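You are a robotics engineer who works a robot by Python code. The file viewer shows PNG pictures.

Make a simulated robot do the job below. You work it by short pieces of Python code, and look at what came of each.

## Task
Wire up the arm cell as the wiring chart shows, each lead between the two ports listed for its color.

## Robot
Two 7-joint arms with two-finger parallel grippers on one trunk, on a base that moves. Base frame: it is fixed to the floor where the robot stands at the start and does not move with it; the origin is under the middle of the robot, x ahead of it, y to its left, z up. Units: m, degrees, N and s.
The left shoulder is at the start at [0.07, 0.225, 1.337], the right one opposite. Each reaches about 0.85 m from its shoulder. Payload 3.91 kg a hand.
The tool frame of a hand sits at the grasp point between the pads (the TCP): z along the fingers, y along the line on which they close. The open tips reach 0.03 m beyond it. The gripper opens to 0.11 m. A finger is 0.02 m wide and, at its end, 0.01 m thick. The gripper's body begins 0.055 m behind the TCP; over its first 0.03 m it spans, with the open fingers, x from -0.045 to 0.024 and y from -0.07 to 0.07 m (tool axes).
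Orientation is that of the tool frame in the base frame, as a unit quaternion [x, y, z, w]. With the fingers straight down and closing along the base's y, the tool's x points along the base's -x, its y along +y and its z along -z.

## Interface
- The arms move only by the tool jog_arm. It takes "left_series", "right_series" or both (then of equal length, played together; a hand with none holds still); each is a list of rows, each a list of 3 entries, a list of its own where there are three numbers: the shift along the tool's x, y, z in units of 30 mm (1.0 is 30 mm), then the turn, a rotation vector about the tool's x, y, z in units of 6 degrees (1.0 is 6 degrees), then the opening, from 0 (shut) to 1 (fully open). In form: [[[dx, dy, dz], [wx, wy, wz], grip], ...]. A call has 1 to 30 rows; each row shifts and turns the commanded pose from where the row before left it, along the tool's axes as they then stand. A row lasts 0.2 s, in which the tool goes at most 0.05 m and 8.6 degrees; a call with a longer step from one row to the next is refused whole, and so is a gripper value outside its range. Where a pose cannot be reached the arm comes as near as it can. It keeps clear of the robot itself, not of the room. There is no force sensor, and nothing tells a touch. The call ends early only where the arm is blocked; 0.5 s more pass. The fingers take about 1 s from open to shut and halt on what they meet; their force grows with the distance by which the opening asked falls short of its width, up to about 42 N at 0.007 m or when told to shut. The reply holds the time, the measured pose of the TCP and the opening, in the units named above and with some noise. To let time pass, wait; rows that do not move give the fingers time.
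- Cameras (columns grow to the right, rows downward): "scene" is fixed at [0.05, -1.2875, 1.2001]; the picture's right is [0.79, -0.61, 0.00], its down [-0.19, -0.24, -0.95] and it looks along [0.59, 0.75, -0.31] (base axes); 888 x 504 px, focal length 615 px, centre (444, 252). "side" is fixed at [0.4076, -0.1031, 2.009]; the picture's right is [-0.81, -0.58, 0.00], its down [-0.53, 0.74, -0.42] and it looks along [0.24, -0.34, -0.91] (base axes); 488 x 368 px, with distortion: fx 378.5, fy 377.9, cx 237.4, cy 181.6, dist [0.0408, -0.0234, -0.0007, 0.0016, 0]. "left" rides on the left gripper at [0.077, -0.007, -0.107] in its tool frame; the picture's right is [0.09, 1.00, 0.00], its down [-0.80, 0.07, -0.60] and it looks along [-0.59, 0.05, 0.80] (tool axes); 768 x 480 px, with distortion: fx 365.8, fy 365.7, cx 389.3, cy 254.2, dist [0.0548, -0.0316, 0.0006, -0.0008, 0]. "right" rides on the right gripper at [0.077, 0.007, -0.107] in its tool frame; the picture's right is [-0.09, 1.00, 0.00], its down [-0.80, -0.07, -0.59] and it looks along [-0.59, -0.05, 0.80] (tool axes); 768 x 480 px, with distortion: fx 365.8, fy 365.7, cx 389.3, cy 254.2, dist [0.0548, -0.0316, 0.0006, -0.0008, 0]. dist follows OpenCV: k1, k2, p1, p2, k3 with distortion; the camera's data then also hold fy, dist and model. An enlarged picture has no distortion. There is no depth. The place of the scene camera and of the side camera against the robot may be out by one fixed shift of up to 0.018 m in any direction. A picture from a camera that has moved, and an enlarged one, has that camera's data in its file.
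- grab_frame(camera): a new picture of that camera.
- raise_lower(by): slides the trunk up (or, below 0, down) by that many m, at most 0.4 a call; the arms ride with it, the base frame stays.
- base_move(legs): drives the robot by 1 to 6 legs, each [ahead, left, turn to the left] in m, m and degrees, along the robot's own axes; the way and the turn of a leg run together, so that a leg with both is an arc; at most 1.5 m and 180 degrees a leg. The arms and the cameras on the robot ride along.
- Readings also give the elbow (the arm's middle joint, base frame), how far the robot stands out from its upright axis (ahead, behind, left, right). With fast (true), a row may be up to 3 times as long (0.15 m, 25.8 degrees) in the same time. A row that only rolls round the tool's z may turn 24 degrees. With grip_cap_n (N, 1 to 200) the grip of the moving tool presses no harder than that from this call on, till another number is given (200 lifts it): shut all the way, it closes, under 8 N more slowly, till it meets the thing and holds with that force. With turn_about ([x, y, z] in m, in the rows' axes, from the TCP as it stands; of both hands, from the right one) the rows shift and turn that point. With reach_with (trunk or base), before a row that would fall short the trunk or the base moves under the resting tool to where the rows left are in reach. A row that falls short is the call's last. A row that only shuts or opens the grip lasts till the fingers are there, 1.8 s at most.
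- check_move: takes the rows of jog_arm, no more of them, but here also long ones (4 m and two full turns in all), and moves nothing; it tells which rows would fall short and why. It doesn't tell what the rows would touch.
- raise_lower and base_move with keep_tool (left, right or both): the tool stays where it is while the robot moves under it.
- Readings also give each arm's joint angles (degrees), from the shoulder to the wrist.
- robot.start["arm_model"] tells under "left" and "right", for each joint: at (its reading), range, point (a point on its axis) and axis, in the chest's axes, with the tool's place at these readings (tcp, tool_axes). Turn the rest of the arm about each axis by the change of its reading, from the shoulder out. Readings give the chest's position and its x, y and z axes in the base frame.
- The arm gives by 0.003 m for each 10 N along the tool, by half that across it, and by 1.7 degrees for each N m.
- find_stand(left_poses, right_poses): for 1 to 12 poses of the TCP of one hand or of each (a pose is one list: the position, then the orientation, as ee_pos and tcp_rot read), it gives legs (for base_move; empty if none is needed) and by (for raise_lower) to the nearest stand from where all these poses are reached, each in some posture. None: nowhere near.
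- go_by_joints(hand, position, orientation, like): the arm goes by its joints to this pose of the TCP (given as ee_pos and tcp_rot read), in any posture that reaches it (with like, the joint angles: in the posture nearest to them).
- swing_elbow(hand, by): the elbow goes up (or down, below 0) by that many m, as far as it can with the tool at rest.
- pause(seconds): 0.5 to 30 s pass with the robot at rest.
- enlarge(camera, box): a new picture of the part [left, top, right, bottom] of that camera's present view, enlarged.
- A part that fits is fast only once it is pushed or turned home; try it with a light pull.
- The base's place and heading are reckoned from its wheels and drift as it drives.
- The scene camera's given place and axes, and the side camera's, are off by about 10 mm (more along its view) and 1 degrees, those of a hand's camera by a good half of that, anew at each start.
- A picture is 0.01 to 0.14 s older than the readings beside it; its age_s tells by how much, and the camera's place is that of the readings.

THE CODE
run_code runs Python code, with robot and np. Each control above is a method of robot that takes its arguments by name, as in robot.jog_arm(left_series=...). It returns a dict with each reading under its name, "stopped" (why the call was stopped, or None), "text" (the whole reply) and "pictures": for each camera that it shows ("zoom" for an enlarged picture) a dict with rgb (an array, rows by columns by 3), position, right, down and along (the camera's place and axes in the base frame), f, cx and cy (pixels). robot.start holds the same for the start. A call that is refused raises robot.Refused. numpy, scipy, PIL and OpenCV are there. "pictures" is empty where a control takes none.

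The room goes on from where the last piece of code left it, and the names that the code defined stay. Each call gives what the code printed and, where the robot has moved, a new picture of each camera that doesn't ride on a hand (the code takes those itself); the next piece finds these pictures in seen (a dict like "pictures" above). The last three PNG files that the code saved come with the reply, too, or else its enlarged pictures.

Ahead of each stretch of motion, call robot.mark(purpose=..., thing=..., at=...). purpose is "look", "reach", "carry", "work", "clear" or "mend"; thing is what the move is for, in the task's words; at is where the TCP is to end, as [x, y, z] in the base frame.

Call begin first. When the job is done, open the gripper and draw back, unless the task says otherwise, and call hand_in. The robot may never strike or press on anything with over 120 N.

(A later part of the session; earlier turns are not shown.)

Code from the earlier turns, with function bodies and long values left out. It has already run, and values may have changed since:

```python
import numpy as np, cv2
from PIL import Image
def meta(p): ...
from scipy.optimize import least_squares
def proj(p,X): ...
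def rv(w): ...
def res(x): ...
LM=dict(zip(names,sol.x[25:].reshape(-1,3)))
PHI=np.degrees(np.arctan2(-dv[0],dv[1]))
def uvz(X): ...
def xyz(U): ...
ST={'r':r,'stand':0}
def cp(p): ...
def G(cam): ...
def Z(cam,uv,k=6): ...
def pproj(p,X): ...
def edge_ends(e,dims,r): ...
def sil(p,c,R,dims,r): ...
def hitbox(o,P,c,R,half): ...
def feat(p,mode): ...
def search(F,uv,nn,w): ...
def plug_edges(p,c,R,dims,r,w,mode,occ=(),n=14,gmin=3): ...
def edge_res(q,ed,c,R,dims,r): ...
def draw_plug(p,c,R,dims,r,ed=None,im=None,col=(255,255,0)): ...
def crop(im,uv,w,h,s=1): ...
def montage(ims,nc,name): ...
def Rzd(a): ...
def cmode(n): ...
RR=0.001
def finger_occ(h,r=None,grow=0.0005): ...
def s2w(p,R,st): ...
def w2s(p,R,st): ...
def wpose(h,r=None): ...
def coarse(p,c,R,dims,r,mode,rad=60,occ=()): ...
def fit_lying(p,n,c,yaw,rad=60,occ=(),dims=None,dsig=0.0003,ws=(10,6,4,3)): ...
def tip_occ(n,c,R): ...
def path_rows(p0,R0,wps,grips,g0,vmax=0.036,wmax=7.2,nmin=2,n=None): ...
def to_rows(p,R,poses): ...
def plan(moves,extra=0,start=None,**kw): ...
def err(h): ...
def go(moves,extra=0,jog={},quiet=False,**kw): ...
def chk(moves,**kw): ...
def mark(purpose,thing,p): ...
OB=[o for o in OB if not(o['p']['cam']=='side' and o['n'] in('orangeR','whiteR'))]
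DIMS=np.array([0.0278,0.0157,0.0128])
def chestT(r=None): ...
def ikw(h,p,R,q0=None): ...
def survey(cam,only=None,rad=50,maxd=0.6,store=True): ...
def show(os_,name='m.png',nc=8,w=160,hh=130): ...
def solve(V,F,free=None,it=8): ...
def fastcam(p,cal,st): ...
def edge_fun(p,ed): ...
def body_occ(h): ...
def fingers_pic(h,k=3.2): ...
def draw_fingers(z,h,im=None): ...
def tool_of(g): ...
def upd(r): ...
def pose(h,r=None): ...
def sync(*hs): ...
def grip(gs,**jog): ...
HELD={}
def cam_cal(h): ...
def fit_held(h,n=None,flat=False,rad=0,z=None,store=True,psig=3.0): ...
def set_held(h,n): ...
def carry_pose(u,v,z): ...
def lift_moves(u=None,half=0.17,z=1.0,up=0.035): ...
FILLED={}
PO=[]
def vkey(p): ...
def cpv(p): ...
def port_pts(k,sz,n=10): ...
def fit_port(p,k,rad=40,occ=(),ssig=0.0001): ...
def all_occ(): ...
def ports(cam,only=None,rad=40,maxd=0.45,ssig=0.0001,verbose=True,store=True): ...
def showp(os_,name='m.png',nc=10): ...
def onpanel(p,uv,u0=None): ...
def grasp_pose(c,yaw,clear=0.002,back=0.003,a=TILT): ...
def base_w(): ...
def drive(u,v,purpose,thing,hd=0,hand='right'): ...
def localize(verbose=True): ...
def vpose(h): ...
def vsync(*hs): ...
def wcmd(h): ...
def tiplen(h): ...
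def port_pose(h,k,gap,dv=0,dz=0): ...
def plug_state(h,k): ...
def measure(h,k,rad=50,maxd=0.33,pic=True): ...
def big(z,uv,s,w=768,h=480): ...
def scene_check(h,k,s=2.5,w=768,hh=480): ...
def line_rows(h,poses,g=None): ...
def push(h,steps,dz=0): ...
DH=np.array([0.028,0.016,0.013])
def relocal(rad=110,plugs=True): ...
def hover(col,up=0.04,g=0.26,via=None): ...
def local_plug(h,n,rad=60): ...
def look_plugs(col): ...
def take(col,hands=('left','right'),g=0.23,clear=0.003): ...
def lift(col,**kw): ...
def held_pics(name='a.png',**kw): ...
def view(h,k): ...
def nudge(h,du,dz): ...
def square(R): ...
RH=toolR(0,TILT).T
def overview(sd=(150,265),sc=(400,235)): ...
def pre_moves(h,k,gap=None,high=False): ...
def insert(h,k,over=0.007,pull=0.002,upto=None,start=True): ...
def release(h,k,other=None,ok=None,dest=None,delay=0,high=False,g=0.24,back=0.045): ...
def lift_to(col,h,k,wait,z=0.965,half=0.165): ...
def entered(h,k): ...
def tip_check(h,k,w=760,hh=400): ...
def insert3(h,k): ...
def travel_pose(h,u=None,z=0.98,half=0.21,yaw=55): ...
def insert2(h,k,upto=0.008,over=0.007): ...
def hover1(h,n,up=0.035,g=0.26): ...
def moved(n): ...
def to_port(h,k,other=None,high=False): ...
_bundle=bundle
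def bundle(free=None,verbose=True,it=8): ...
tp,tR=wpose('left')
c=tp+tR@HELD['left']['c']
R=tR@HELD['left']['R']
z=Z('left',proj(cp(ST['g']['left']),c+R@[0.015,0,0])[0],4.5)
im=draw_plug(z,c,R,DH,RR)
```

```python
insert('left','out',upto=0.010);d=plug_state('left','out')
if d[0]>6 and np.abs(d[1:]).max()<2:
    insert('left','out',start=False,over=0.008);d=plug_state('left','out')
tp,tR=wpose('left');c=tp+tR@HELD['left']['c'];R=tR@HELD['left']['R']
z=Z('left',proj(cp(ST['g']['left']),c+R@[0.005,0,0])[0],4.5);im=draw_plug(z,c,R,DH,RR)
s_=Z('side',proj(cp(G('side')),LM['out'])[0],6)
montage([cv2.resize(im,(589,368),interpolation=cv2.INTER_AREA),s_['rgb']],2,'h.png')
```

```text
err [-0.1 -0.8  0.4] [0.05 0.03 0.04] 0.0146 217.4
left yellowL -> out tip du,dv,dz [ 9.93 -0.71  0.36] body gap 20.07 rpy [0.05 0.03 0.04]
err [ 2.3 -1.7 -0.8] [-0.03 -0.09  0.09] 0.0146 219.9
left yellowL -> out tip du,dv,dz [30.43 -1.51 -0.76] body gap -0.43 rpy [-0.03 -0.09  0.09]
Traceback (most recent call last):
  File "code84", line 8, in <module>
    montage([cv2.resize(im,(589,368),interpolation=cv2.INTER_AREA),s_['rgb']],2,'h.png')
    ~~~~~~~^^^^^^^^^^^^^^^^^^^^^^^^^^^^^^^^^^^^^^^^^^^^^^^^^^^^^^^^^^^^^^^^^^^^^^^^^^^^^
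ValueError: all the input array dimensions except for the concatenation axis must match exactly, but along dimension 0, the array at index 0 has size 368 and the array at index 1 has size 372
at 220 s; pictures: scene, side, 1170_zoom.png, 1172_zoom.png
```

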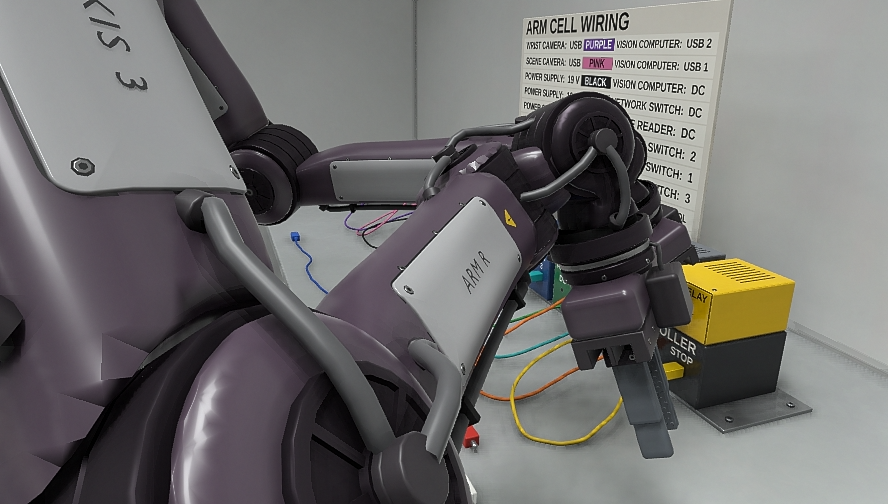

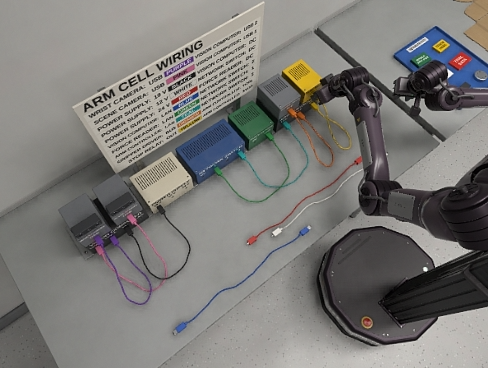

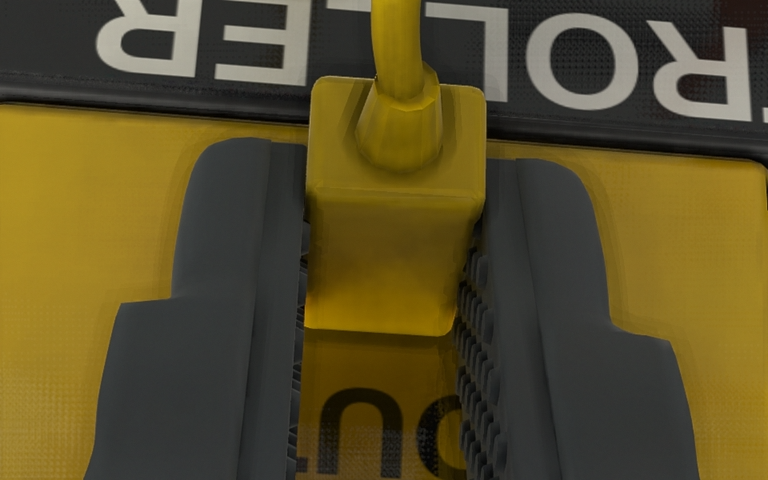

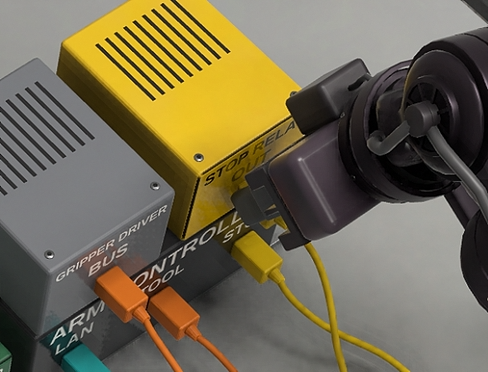

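```python
release('left','out',back=0.05)
drive(0.18,-0.452,'reach','red lead');relocal()
def seat(k):
    n=FILLED[k];c=LM[k]+xyz([-0.014,0,0]);R=Rzd(PHI);z=Z('scene',proj(cp(G('scene')),c)[0]);q=cp(z);x=np.zeros(2);B=np.array([xyz([1,0,0]),[0,0,1.]])
    try:
        for w_ in(6,3,2):
            ed=plug_edges(z,c+x@B,R,DIMS,RR,w_,cmode(n),[],n=20)
            x=least_squares(lambda x:np.r_[edge_res(q,ed,c+x@B,R,DIMS,RR),x/0.01],x,loss='cauchy',f_scale=0.5,x_scale=1e-3).x
        e=np.abs(edge_res(q,ed,c+x@B,R,DIMS,RR));print(k,n,'gap %.2f dz %.2f inl %.2f'%(-x[0]*1000,x[1]*1000,(e<0.7).mean()),end=' | ')
    except Exception as ex: print(k,'no fit',end=' | ')
    dep=(c-q['position'])@q['along'];b=big(z,pproj(q,c)[0],4.5*dep*1000/z['f'],230,140);im=draw_plug(b,c+xyz([0.0003,0,0]),R,DIMS,RR);cv2.putText(im,k,(2,12),0,0.45,(255,0,0),1);return im
o=survey('left',['redL'],store=False)+survey('right',['redR'],store=False)
if hover('red',up=0.035,g=0.24): look_plugs('red')
```

```text
left err [-2.   2.4 -0.1] q [24.7, 25.8, -45.1, 99.6, 48.5, -107.7, 45.9] 223.9
leg [-0.086  0.233  0.   ] base (array([ 0.1811, -0.4546]), np.float64(-0.37271001227893663)) clock 226.2 {'left': array([-2.7,  2.2,  0.3]), 'right': array([-3.2,  1.8,  1.5])}
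ports seen [('l', '24V'), ('l', 'swDC'), ('l', 'sw2')]
stand change [-2.2  2.8  1.5] (array([ 0.1782, -0.4526]), np.float64(-0.28770850050847585))
left redL d [-0.   0.5 -0.8] yaw -0.5 [27.8 15.8 12.9] 0.17 
right redR d [-2.2  1.5  0. ] yaw 0.1 [27.9 15.8 12.9] 0.09 
left n 9 uvz [ 0.6528 -0.2282  0.887 ] err [-1.  -1.2 -0.9] [ 0.09  0.21 -0.22] w 0.0266 q [28.3, 24.8, -60.9, 83.1, 55.0, -110.9, 81.5] zc 1.3361
right n 9 uvz [ 0.6525 -0.673   0.8873] err [-0.9 -1.5 -0.7] [ 0.    0.32 -0.06] w 0.0267 q [28.5, 24.2, -60.9, 82.8, 53.8, -111.2, 82.8] zc 1.3361
left redL vs map [-2.   0.7 -1.3] yaw -0.5 res 0.3 6
right redR vs map [-3.3  0.6 -0.7] yaw -0.1 res 0.37 6
at 229 s; pictures: scene, side, h.png
```

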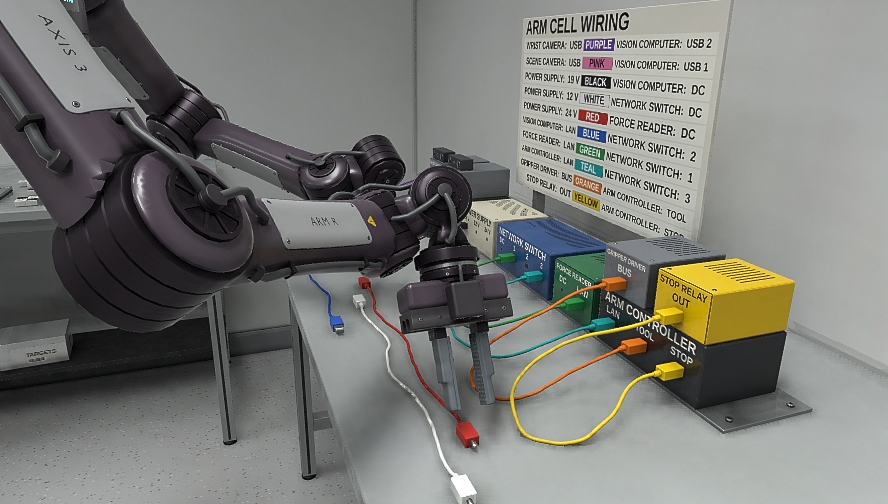

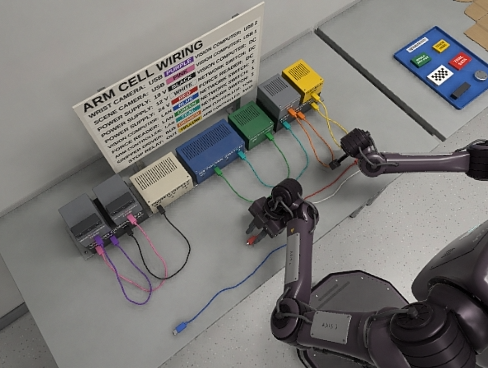

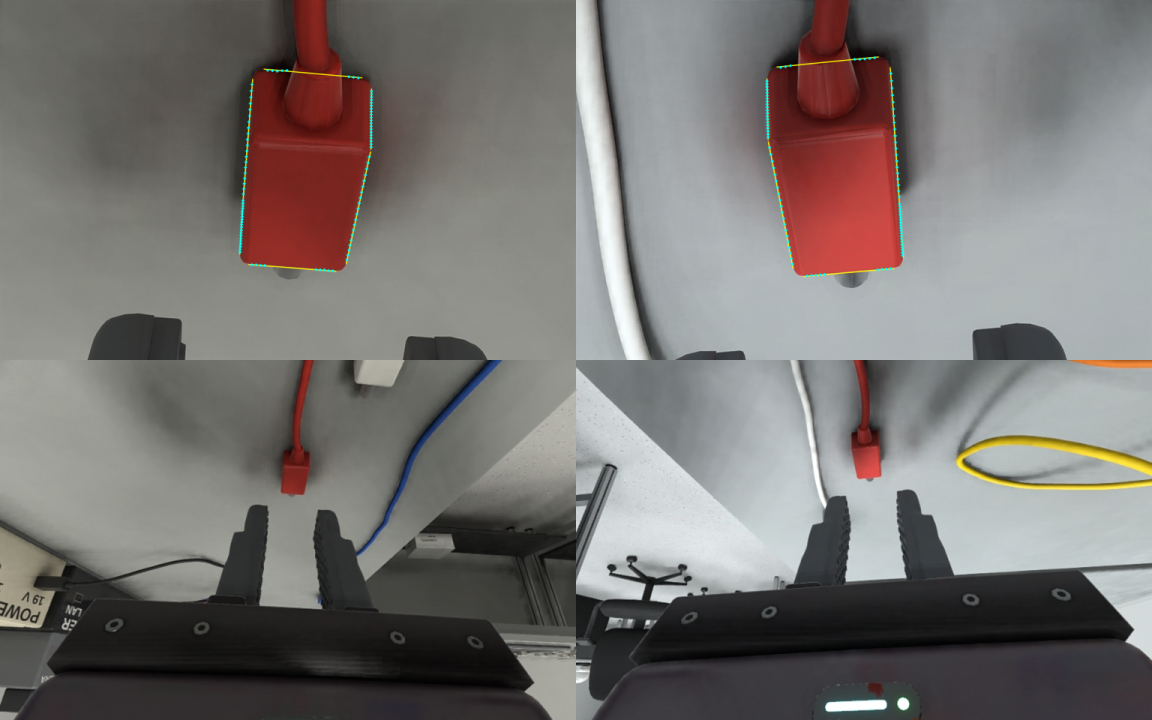

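```python
ims=[seat(k) for k in['sw1','sw3','frLAN','acLAN','tool','stop','bus','out']];print()
take('red',g=0.24,clear=0.0035)
if all(0.013<ST['r'][h+'_width']<0.017 for h in HELD) and lift('red',u=0.71,z=0.99):
    drive(0.25,-0.29,'carry','red lead');relocal()
    for h in HELD: fit_held(h)
    if to_port('left','24V'): view('left','24V')
montage(ims,4,'a.png')
```

```text
sw1 greenL gap -0.29 dz -0.05 inl 0.95 | sw3 tealL gap 0.05 dz 0.08 inl 0.82 | frLAN greenR gap -0.03 dz 0.05 inl 0.65 | acLAN tealR gap -0.07 dz 0.14 inl 0.77 | tool orangeR gap -0.17 dz 0.03 inl 0.96 | stop yellowR gap 0.05 dz 0.08 inl 1.00 | bus orangeL gap 0.04 dz 0.20 inl 0.97 | out yellowL gap 0.03 dz -0.12 inl 0.71 | 
left w 0.0148 err [-1.  -0.8  0.5]
left redL held c [ 1.2  0.4 31.7] moved [ 1.   0.4 -0. ] rot [-0.2  0.   0.8] res 0.56 6
left redL held c [ 1.3  0.6 31.6] moved [-0.1  0.1  0.1] rot [-0.   0.1  1.5] res 0.52 6
right w 0.0148 err [-0.1  0.1  0.3]
right redR held c [ 0.6 -0.8 30.5] moved [ 1.  -0.8  1.4] rot [-0.1 -0.   0. ] res 0.39 6
right redR held c [ 0.7 -0.8 30.4] moved [-0.1  0.   0.1] rot [-0.  0.  0.] res 0.33 6
left n 15 uvz [ 0.7084 -0.2772  0.9905] err [-1.5  1.5  0.5] [0.03 0.11 0.4 ] w 0.0144 q [3.0, 5.6, -14.2, 110.8, 15.2, -83.0, 0.6] zc 1.336
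right n 15 uvz [ 0.7087 -0.619   0.99  ] err [-1.3 -0.3 -0. ] [ 0.05 -0.26 -0.05] w 0.0148 q [3.2, 6.0, -15.3, 110.5, 13.8, -82.6, 2.7] zc 1.336
leg [0.071 0.163 0.   ] base (array([ 0.2436, -0.2894]), np.float64(-0.28770850050847585)) clock 236.7 {'left': array([3.9, 0.5, 1.8]), 'right': array([ 4.1, -2.2,  1.4])}
ports seen [('l', 'vcLAN'), ('l', '24V'), ('l', 'swDC'), ('l', 'sw2'), ('r', 'swDC'), ('r', 'sw2'), ('r', 'frDC')]
stand change [ 2.4 -1.8  1.2] (array([ 0.2464, -0.2904]), np.float64(-0.2210587698965938))
left redL held c [ 1.8  0.1 31. ] moved [-0.8 -0.4  0.3] rot [-0.   0.2  0. ] res 0.41 6
right redR held c [ 0.9 -0.7 30.1] moved [-0.3  0.   0.1] rot [-0.   0.1  0. ] res 0.18 6
left n 5 uvz [ 0.8615 -0.1445  0.8891] err [1.2 1.3 0.6] [-0.23  0.29  0.06] w 0.0147 q [13.6, -1.6, -13.0, 80.4, 11.7, -63.9, 1.7] zc 1.3361
left ports vcLAN:0.1 12V:0.3 24V:0.1 swDC:0.1 sw2:0.1 | bad [] vw [-0.5 -0.3 -0.4  0.2  0.7  0.9]
left redL held c [ 1.8  0.1 30.8] moved [-0.1  0.   0.1] rot [-0. -0.  0.] res 0.37 6
left redL -> 24V tip du,dv,dz [-16.01   0.88   0.38] body gap 25.51 rpy [-0.17  0.26  0.08]
scene says plug is off by du,dz [-0.75  0.43] res 0.23 edges 4 px/mm 5.5
at 238 s; pictures: scene, side, h.png, a.png
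```

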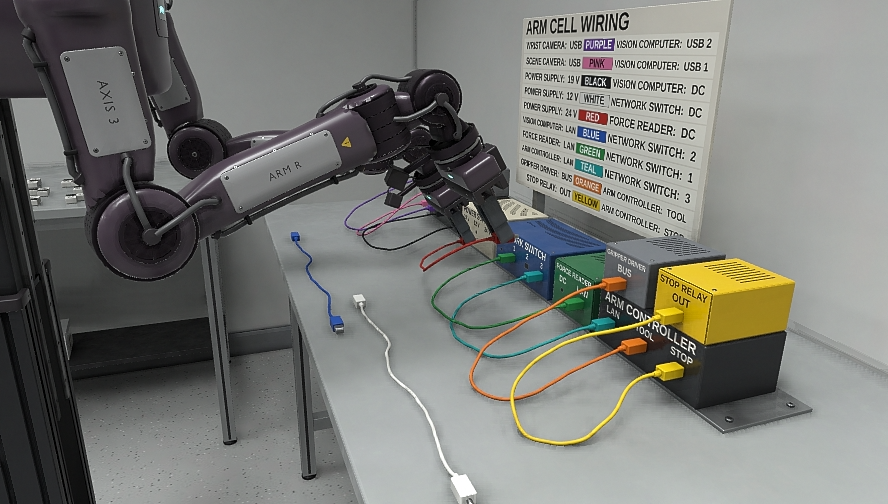

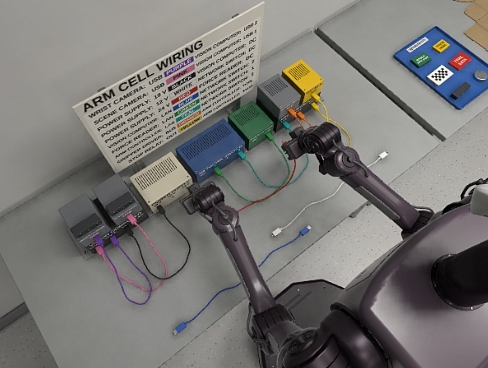

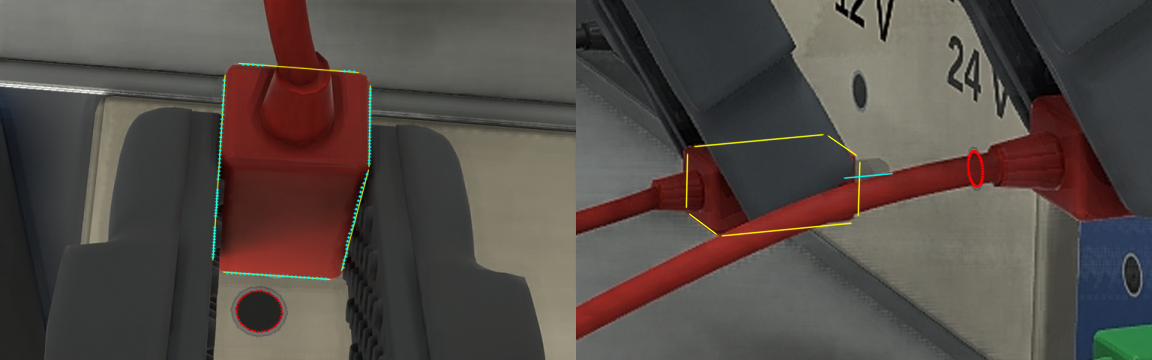

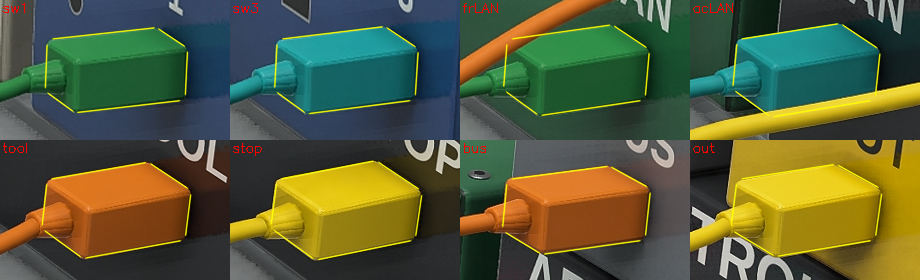

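```python
nudge('left',-0.7,0.43)
insert('left','24V',over=0.0075);d=view('left','24V')
import shutil;shutil.copy('h.png','a.png')
if 9.3<d[0]<11 and np.abs(d[1:]).max()<1 and release('left','24V','right','frDC',delay=0): view('right','frDC')
```

```text
err [ 3.2 -0.8  0.3] [ 0.16 -0.4   0.06] 0.0147 241.2
left ports 12V:0.0 swDC:0.0 | bad [] vw [ 0.4 -0.8 -1.   0.9  0.4  0.4]
left redL held c [ 1.8  0.4 30.9] moved [ 0.7  0.2 -0.4] rot [-0. -0.  1.] res 0.22 6
left redL -> 24V tip du,dv,dz [10.36  0.46 -0.4 ] body gap -0.86 rpy [ 0.23 -0.36  1.04]
scene says plug is off by du,dz [-0.65  0.38] res 0.14 edges 4 px/mm 5.5
left err [-0.7 -0.5 -0.9] q [25.1, 26.9, -46.8, 100.2, 51.8, -108.4, 44.6] 244.6
right err [-2.2  0.1 -0.7] q [13.3, -0.7, -14.6, 80.7, 10.7, -63.8, 3.9] 244.6
right ports sw2:0.1 frDC:0.1 | bad [] vw [-0.  -0.1 -0.1 -0.   0.1 -2. ]
right redR held c [ 0.7 -0.8 30.4] moved [ 0.3 -0.  -0.2] rot [-0.  -0.1  0. ] res 0.3 6
right redR -> frDC tip du,dv,dz [-18.37   0.08  -0.65] body gap 27.87 rpy [ 0.02 -0.35  0.27]
scene says plug is off by du,dz [-0.74  0.55] res 0.16 edges 4 px/mm 5.5
at 245 s; pictures: scene, side, a.png, h.png
```

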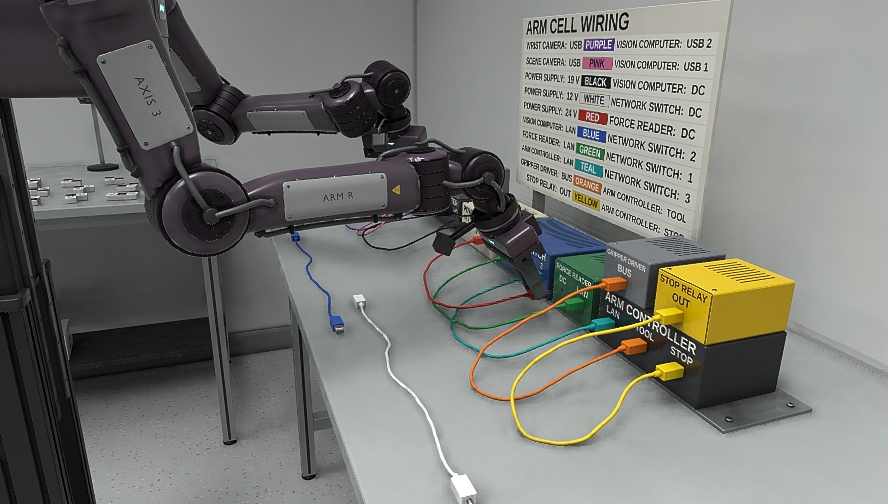

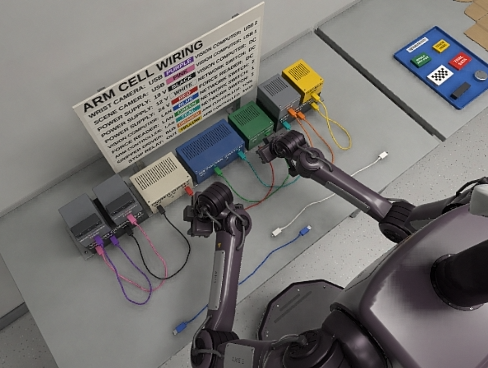

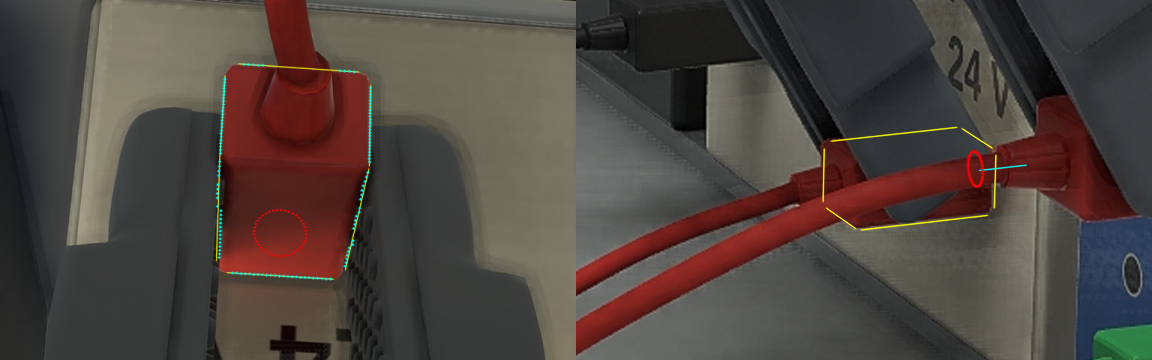

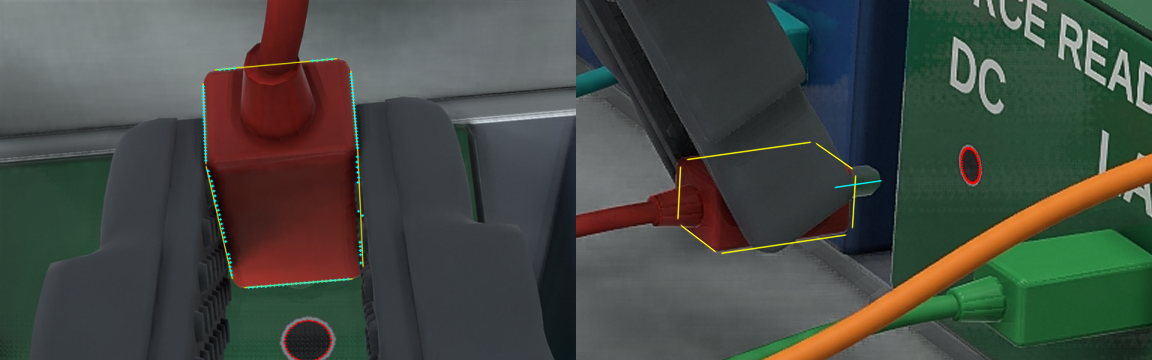

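```python
nudge('right',-0.72,0.52)
insert('right','frDC',over=0.0075);d=view('right','frDC');shutil.copy('h.png','a.png')
if 9.3<d[0]<11 and np.abs(d[1:]).max()<1 and release('right','frDC',back=0.06):
    drive(0.17,-0.533,'reach','white lead');relocal()
    if hover('white',up=0.035,g=0.24): look_plugs('white')
```

```text
err [ 1.6  1.  -0.4] [-0.26 -0.04 -0.21] 0.0148 247.4
right ports sw2:0.0 | bad [] vw [-0.5  0.5  0.5 -0.6 -0.9  0.3]
right redR held c [ 0.8 -0.8 30.2] moved [ 0.5 -0.  -0.4] rot [-0. -0.  0.] res 0.17 6
right redR -> frDC tip du,dv,dz [10.17  0.11 -0.45] body gap -0.67 rpy [-0.26 -0.12 -0.26]
scene says plug is off by du,dz [-0.4   0.37] res 0.21 edges 4 px/mm 5.5
right err [-1.8 -0.4  0.1] q [23.9, 26.4, -44.4, 100.8, 47.3, -108.1, 47.1] 250.5
leg [-0.075 -0.243  0.   ] base (array([ 0.1751, -0.5349]), np.float64(-0.4210587698965895)) clock 252.8 {'left': array([-5.2, -1.9, -0.3]), 'right': array([-6.5, -2.7,  1.4])}
ports seen [('l', 'swDC'), ('l', 'sw2')]
stand change [-0.4 -0.7  0.1] (array([ 0.175 , -0.5356]), np.float64(-0.41458078385185004))
left n 7 uvz [ 0.6257 -0.3066  0.8849] err [-0.7 -0.6 -3.1] [-0.13  0.01 -0.01] w 0.0269 q [25.6, 28.8, -62.1, 89.2, 55.0, -111.2, 83.7] zc 1.3364
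right n 7 uvz [ 0.6163 -0.7491  0.8876] err [-0.9  1.2 -0.4] [-0.01  0.08 -0.04] w 0.0266 q [26.0, 27.5, -63.1, 90.1, 50.6, -113.2, 90.6] zc 1.3364
left whiteL vs map [-0.7 -0.9 -1. ] yaw -0.0 res 0.25 6
right whiteR vs map [-0.6 -0.8 -0.2] yaw -0.4 res 0.43 6
at 255 s; pictures: scene, side, a.png, h.png
```

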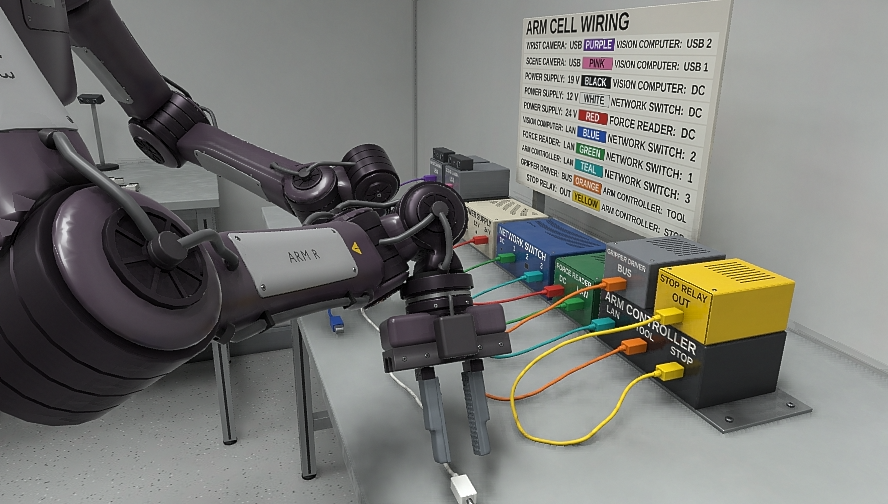

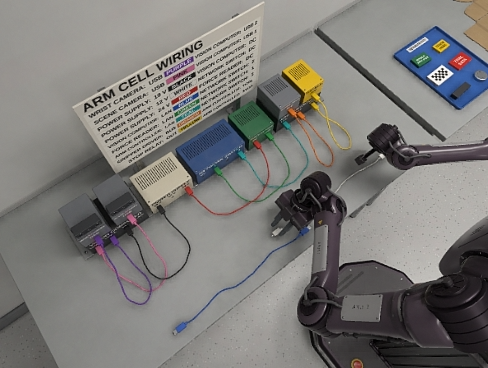

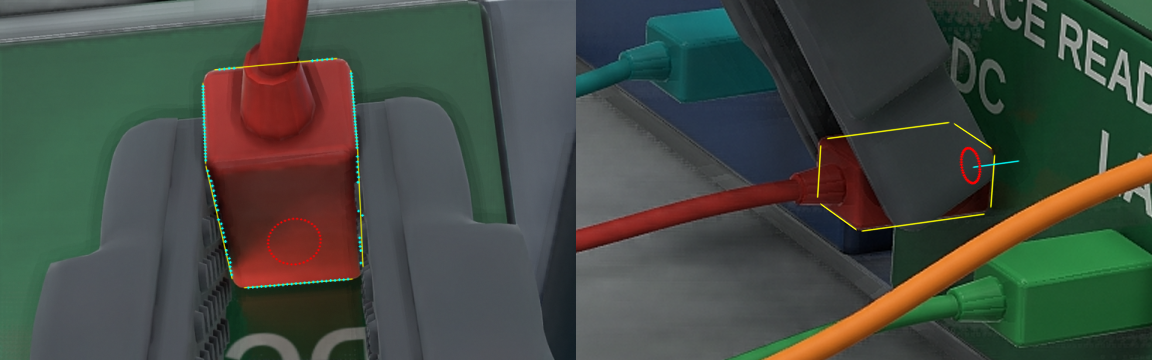

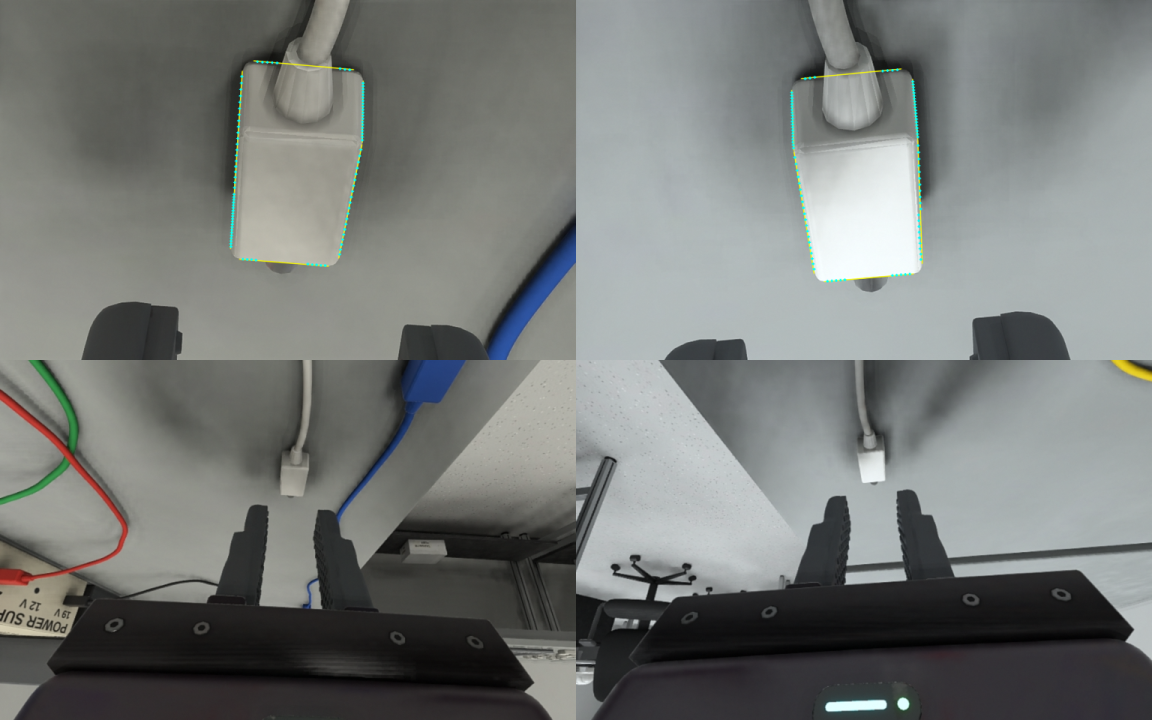

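```python
take('white',g=0.24,clear=0.0035);shutil.copy('h.png','a.png')
if all(0.013<ST['r'][h+'_width']<0.017 for h in HELD) and lift('white',u=0.70,z=0.99):
    for h in HELD: fit_held(h,store=False)
    drive(0.255,-0.154,'carry','white lead');relocal()
    for h in HELD: fit_held(h)
    if to_port('left','12V'): view('left','12V')
```

```text
left w 0.0145 err [-1.2  1.6  2. ]
left whiteL held c [ 3.5  0.2 31.1] moved [-1.2  0.2 -0.7] rot [-0.1 -0.1  0.1] res 0.22 6
left whiteL held c [ 3.3  0.2 31.5] moved [ 0.4  0.  -0.2] rot [-0.  -0.3  0. ] res 0.22 6
right w 0.0146 err [ 1.2 -0.7  0.6]
right whiteR held c [ 3.4 -0.7 31.2] moved [-1.  -0.7 -0.7] rot [-0.1  0.   0. ] res 0.33 6
right whiteR held c [ 3.4 -0.7 31.1] moved [-0.1  0.   0.1] rot [-0.   0.2  0. ] res 0.32 6
left n 15 uvz [ 0.7013 -0.3576  0.9933] err [1.4 1.3 3.3] [ 0.09 -0.08  0.22] w 0.0145 q [1.5, 5.9, -13.7, 112.5, 16.3, -83.1, -0.9] zc 1.3346
right n 15 uvz [ 0.7    -0.6989  0.9904] err [0.  0.  0.4] [-0.06 -0.22  0.11] w 0.0146 q [2.6, 6.9, -16.3, 111.5, 11.3, -82.8, 6.0] zc 1.3346
left whiteL held c [ 3.2  0.2 31.9] moved [ 0.3 -0.  -0.2] rot [ 0.  -0.1  0. ] res 0.37 6
right whiteR held c [ 3.2 -0.6 31.5] moved [ 0.4  0.1 -0.2] rot [ 0.   0.1 -0. ] res 0.39 6
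leg [0.077 0.382 0.   ] base (array([ 0.2543, -0.1553]), np.float64(-0.41458078385185004)) clock 262.9 {'left': array([ 2.6, -1.3,  2. ]), 'right': array([ 1.8, -3.6,  1.8])}
ports seen [('l', '12V'), ('l', 'swDC'), ('r', '12V'), ('r', 'swDC')]
stand change [-1.3  1.5  2.8] (array([ 0.2526, -0.1542]), np.float64(-0.2517016644418568))
left whiteL held c [ 3.3  0.2 31.8] moved [ 0.2 -0.  -0.2] rot [-0.  -0.1  0. ] res 0.26 6
right whiteR held c [ 3.6 -0.6 31. ] moved [-0.2  0.1  0.1] rot [-0.   0.1  0. ] res 0.28 6
left n 7 uvz [ 0.8626 -0.0964  0.893 ] err [ 0.8 -3.8  2.8] [-0.02 -0.2   0.06] w 0.0145 q [18.2, -2.8, -26.9, 75.5, 19.1, -65.2, 8.9] zc 1.3355
left ports vcLAN:0.0 swDC:0.0 | bad ['12V'] vw [ 1.1 -0.8 -0.9  1.   1.8  0.3]
left whiteL held c [ 3.3  0.2 31.8] moved [-0.  0.  0.] rot [-0.  0.  0.] res 0.26 6
left whiteL -> 12V tip du,dv,dz [-16.74  -2.5    2.33] body gap 26.24 rpy [ 0.04 -0.12  0.14]
scene says plug is off by du,dz [-0.68  0.55] res 0.3 edges 4 px/mm 5.5
at 265 s; pictures: scene, side, a.png, h.png
```

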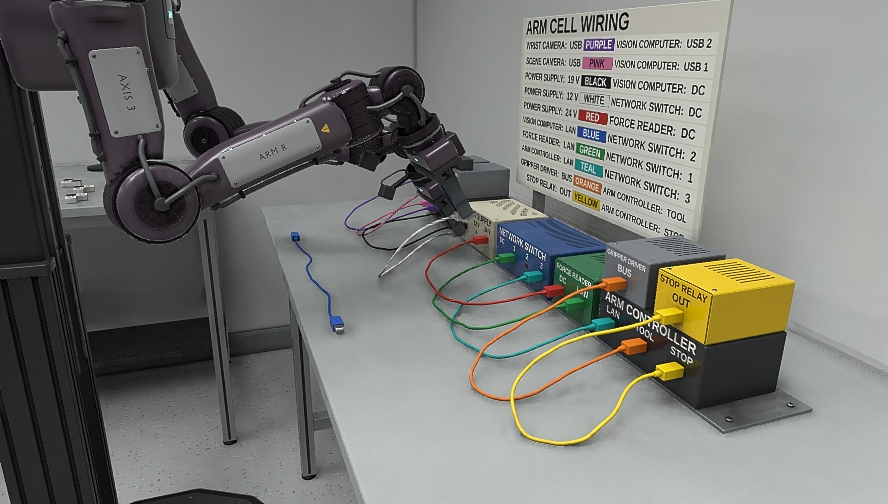

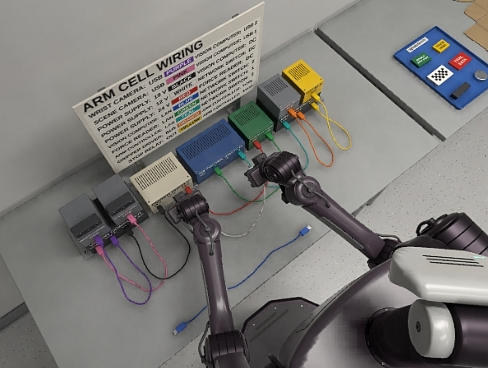

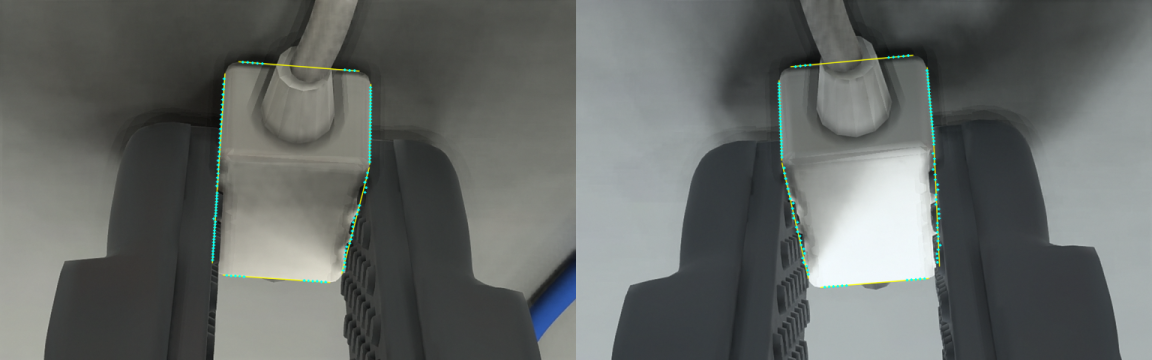

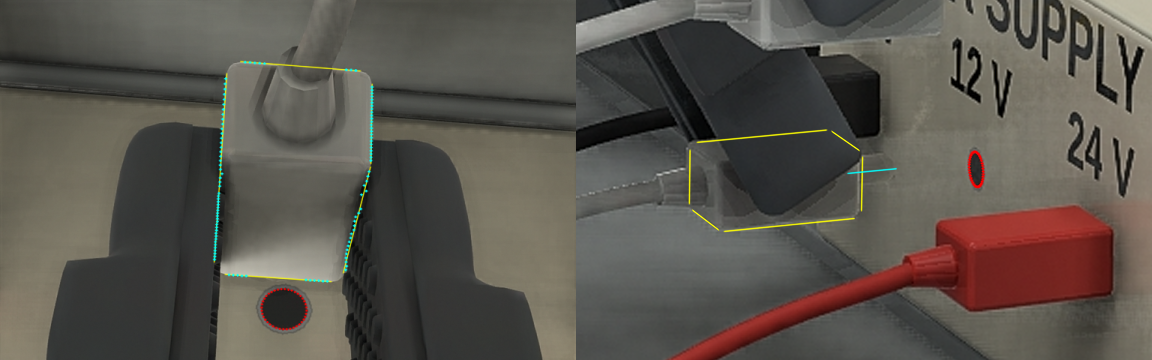

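```python
nudge('left',-0.68,0.52)
insert('left','12V',over=0.0075);d=view('left','12V');shutil.copy('h.png','a.png')
if 9.3<d[0]<11.3 and np.abs(d[1:]).max()<1.2 and release('left','12V','right','swDC',delay=2,back=0.06): view('right','swDC')
```

```text
err [ 2.6 -0.2 -0.3] [-0.12 -0.48 -0.3 ] 0.0145 267.7
left ports vcLAN:0.0 swDC:0.0 | bad [] vw [ 0.2  0.  -0.6  0.1  0.4 -1. ]
left whiteL held c [ 3.3  0.2 31.7] moved [ 0.6  0.  -0.5] rot [-0.   0.1  0. ] res 0.21 6
left whiteL -> 12V tip du,dv,dz [10.39 -0.04 -0.35] body gap -0.89 rpy [-0.13 -0.37 -0.25]
scene says plug is off by du,dz [-1.06  0.21] res 0.4 edges 4 px/mm 5.5
left err [-0.8  1.5 -1. ] q [25.4, 27.3, -46.1, 99.6, 51.8, -108.9, 44.0] 271.7
right err [-0.9  1.7 -0.5] q [19.5, -1.4, -30.4, 74.4, 15.3, -64.9, 15.4] 271.7
right ports swDC:0.1 sw2:0.1 | bad [] vw [ 1.2 -0.5 -0.7  0.5  1.2 -1.8]
right whiteR held c [ 3.5 -0.7 31. ] moved [ 0. -0. -0.] rot [-0. -0.  0.] res 0.27 6
right whiteR -> swDC tip du,dv,dz [-18.3    3.11  -0.91] body gap 27.8 rpy [-0.15  0.2   0.17]
scene says plug is off by du,dz [-0.   -0.27] res 0.19 edges 4 px/mm 5.5
at 272 s; pictures: scene, side, a.png, h.png
```

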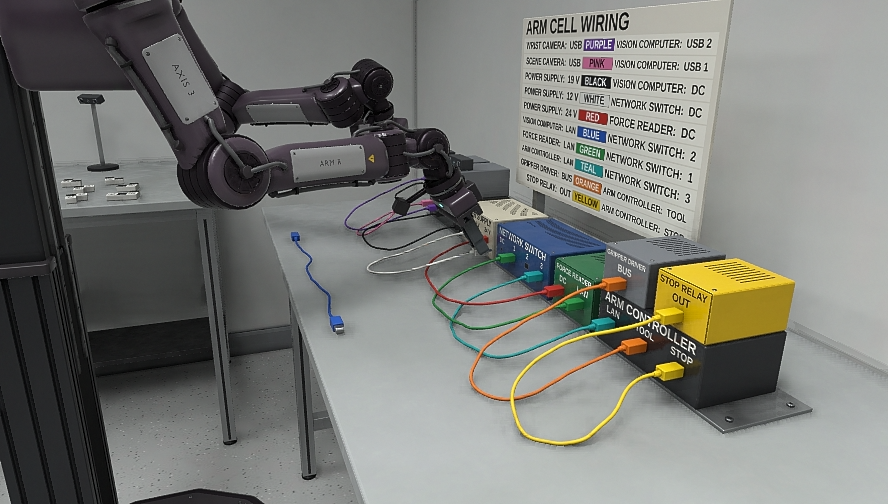

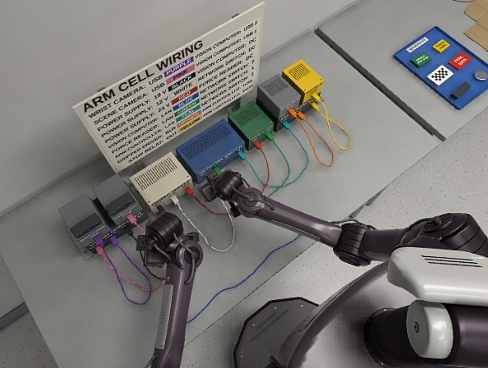

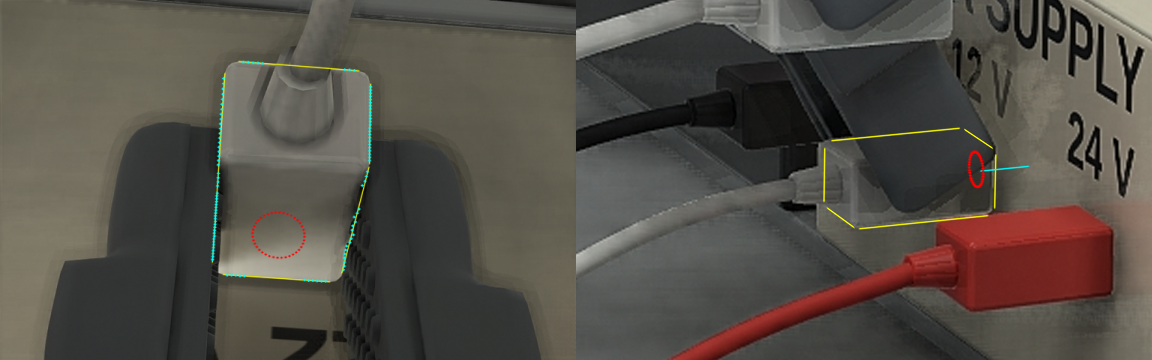

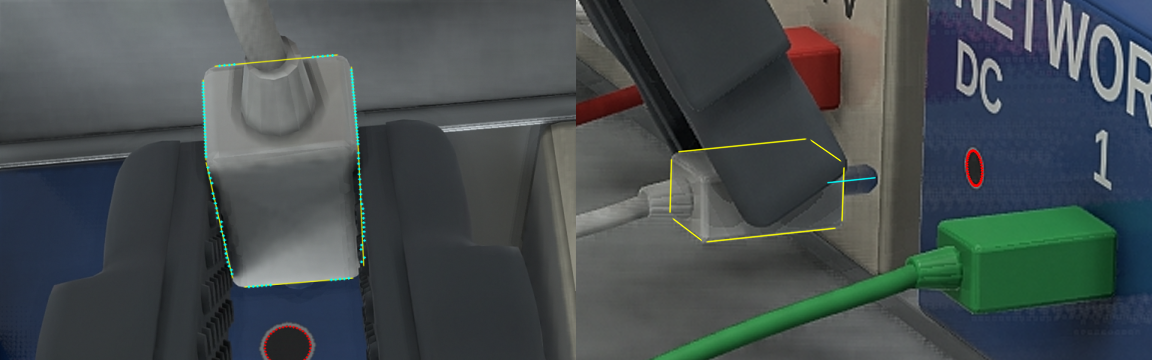

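```python
nudge('right',-0.1,-0.1)
insert('right','swDC',over=0.0075);d=view('right','swDC');shutil.copy('h.png','a.png')
if 9.0<d[0]<11.3 and np.abs(d[1:]).max()<1.2 and release('right','swDC',back=0.06):
    drive(0.115,-0.13,'reach','blue lead');relocal()
    o=survey('left',['blueL'],store=False)+survey('right',['blueR'],store=False)
    if hover('blue',up=0.03,g=0.24): look_plugs('blue')
```

```text
err [ 2.9 -1.8 -0.4] [ 0.08 -0.03  0.25] 0.0146 274.4
right ports sw2:0.0 | bad [] vw [ 0.6 -0.3  0.3  0.3  0.9  0.2]
right whiteR held c [ 3.5 -0.7 31.1] moved [ 0.1 -0.   0.1] rot [-0.   0.1  0. ] res 0.27 6
right whiteR -> swDC tip du,dv,dz [10.84 -0.65 -0.77] body gap -1.34 rpy [0.11 0.13 0.29]
scene says plug is off by du,dz [-1.35  0.68] res 0.42 edges 4 px/mm 5.5
right err [-3.7  0.3  1.8] q [24.6, 26.3, -45.8, 100.8, 47.1, -107.9, 48.9] 277.7
leg [-0.138  0.024  0.   ] base (array([ 0.1178, -0.132 ]), np.float64(-0.45170166444185966)) clock 279.6 {'left': array([-1.7,  4.8, -0.5]), 'right': array([-4. ,  4.4,  2.6])}
ports seen [('l', 'vcLAN'), ('r', 'sw2')]
stand change [ 1.6  6.9 -6.4] (array([ 0.1172, -0.1249]), np.float64(-0.8211401794089319))
left n 7 uvz [0.577  0.0931 0.8837] err [ 0.7 -0.4  0.8] [ 0.23 -0.04  0.12] w 0.0266 q [28.0, 27.1, -64.5, 86.1, 57.6, -112.9, 83.7] zc 1.3359
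right n 7 uvz [ 0.5763 -0.3505  0.8813] err [ 0.1  0.9 -1.7] [ 0.23  0.18 -0.2 ] w 0.0266 q [26.7, 25.5, -61.7, 85.5, 53.8, -110.8, 84.2] zc 1.3359
left blueL vs map [ 3.4  3.8 -0.5] yaw -0.9 res 0.28 5
right blueR vs map [-3.4  3.5 -0.7] yaw -0.6 res 0.4 5
at 282 s; pictures: scene, side, a.png, h.png
```

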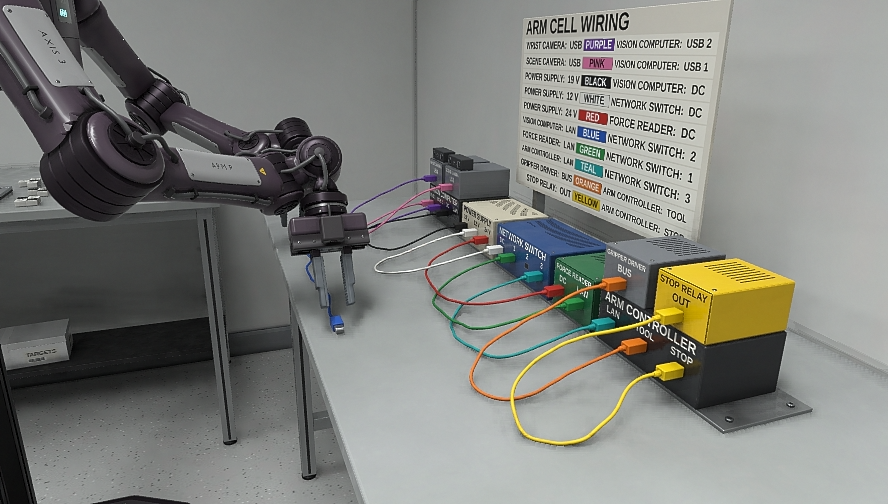

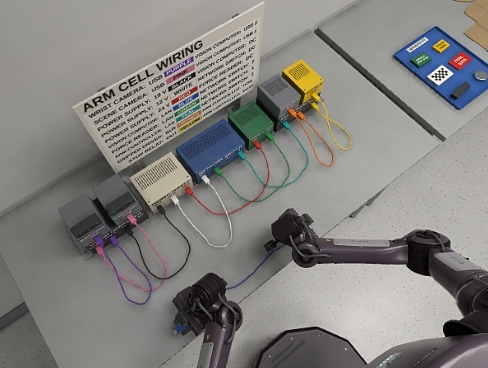

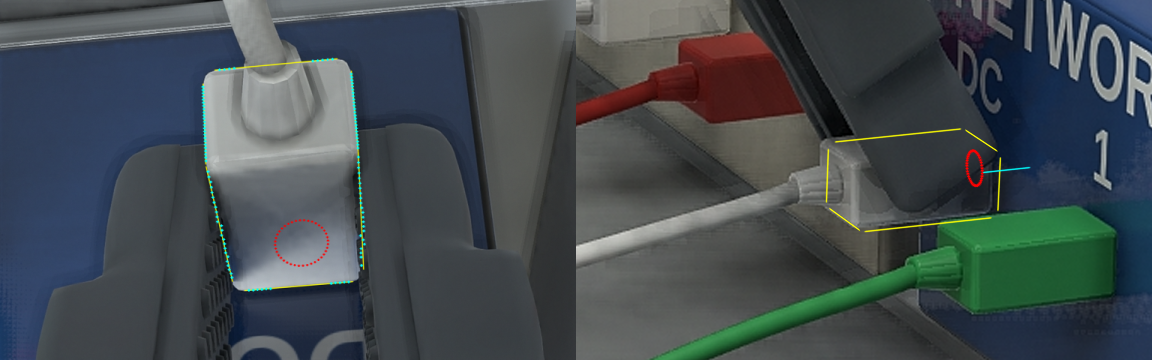

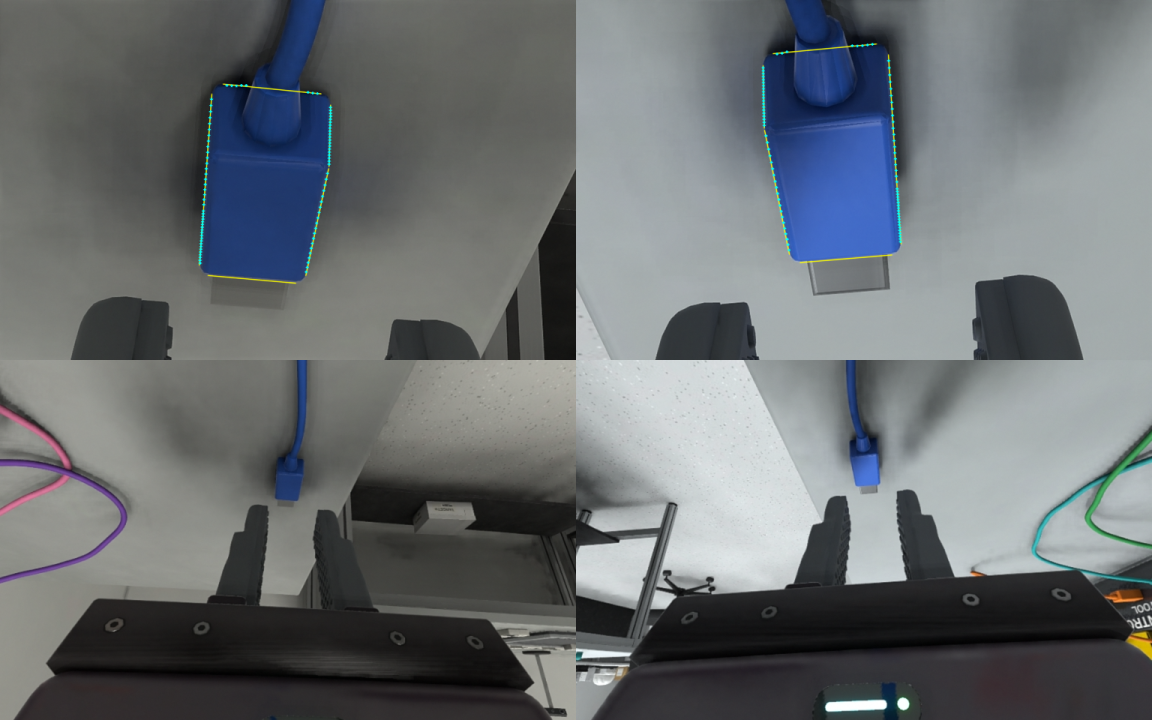

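```python
survey('left',['blueL'],rad=70);survey('right',['blueR'],rad=70);localize(False);look_plugs('blue')
take('blue',g=0.24,clear=0.0035)
if all(0.013<ST['r'][h+'_width']<0.017 for h in HELD) and lift('blue',u=0.64,z=0.99,half=0.16):
    drive(0.255,-0.144,'carry','blue lead');relocal()
    held_pics('a.png')
    Image.fromarray(ST['g']['left']['rgb']).save('l.png')
```

```text
left blueL d [ 3.3  3.7 -0.5] yaw -0.7 [27.8 16.1 12.8] 0.12 
right blueR d [-3.3  4.1 -0.3] yaw -0.4 [27.8 15.9 12.8] 0.23 
stand change [ -3.2 -10.1  14.2] (array([ 0.1174, -0.1355]), np.float64(-0.00925312813183865))
left blueL vs map [ 0.  -0.4 -0.5] yaw -0.1 res 0.27 5
right blueR vs map [-0.  -0.5 -0.6] yaw 0.2 res 0.35 5
left w 0.0148 err [-0.9  0.  -0.4]
left blueL held c [ 1.2  0.3 31.1] moved [0.7 0.3 0.5] rot [ 0.2 -0.4  1. ] res 0.29 6
left blueL held c [ 1.3  0.3 31.1] moved [-0.  -0.1  0. ] rot [-0.  -0.1  0.7] res 0.21 6
right w 0.0145 err [0.6 0.1 0.5]
right blueR held c [ 2.6 -0.7 31.8] moved [-0.1 -0.7 -0.8] rot [ 0.   0.1 -0. ] res 0.28 6
right blueR held c [ 2.7 -0.7 31.7] moved [-0.1  0.   0.1] rot [ 0.   0.2 -0. ] res 0.22 6
left n 15 uvz [0.6394 0.0297 0.9891] err [-0.7 -0.9 -0.9] [-0.3   0.13  0.04] w 0.0148 q [1.7, 6.3, -16.7, 112.5, 19.1, -83.2, -1.2] zc 1.3359
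right n 15 uvz [ 0.6407 -0.2891  0.9904] err [0.7 0.3 0.4] [-0.28 -0.22 -0.24] w 0.0145 q [2.9, 9.2, -20.2, 112.3, 16.7, -83.3, 5.6] zc 1.3359
leg [ 0.138 -0.008  0.   ] base (array([ 0.2586, -0.1465]), np.float64(0.19074687186816064)) clock 288.7 {'left': array([-6.2,  0.4,  2.2]), 'right': array([-5.2,  1.8,  0.2])}
ports seen []
left blueL held c [ 1.3  0.1 31.2] moved [-0.  -0.2 -0.1] rot [-0.  -0.3  0. ] res 0.28 6
right blueR held c [ 2.6 -0.6 31.9] moved [ 0.2  0.1 -0.1] rot [0.  0.6 0. ] res 0.44 6
at 289 s; pictures: scene, side, h.png, a.png, l.png
```

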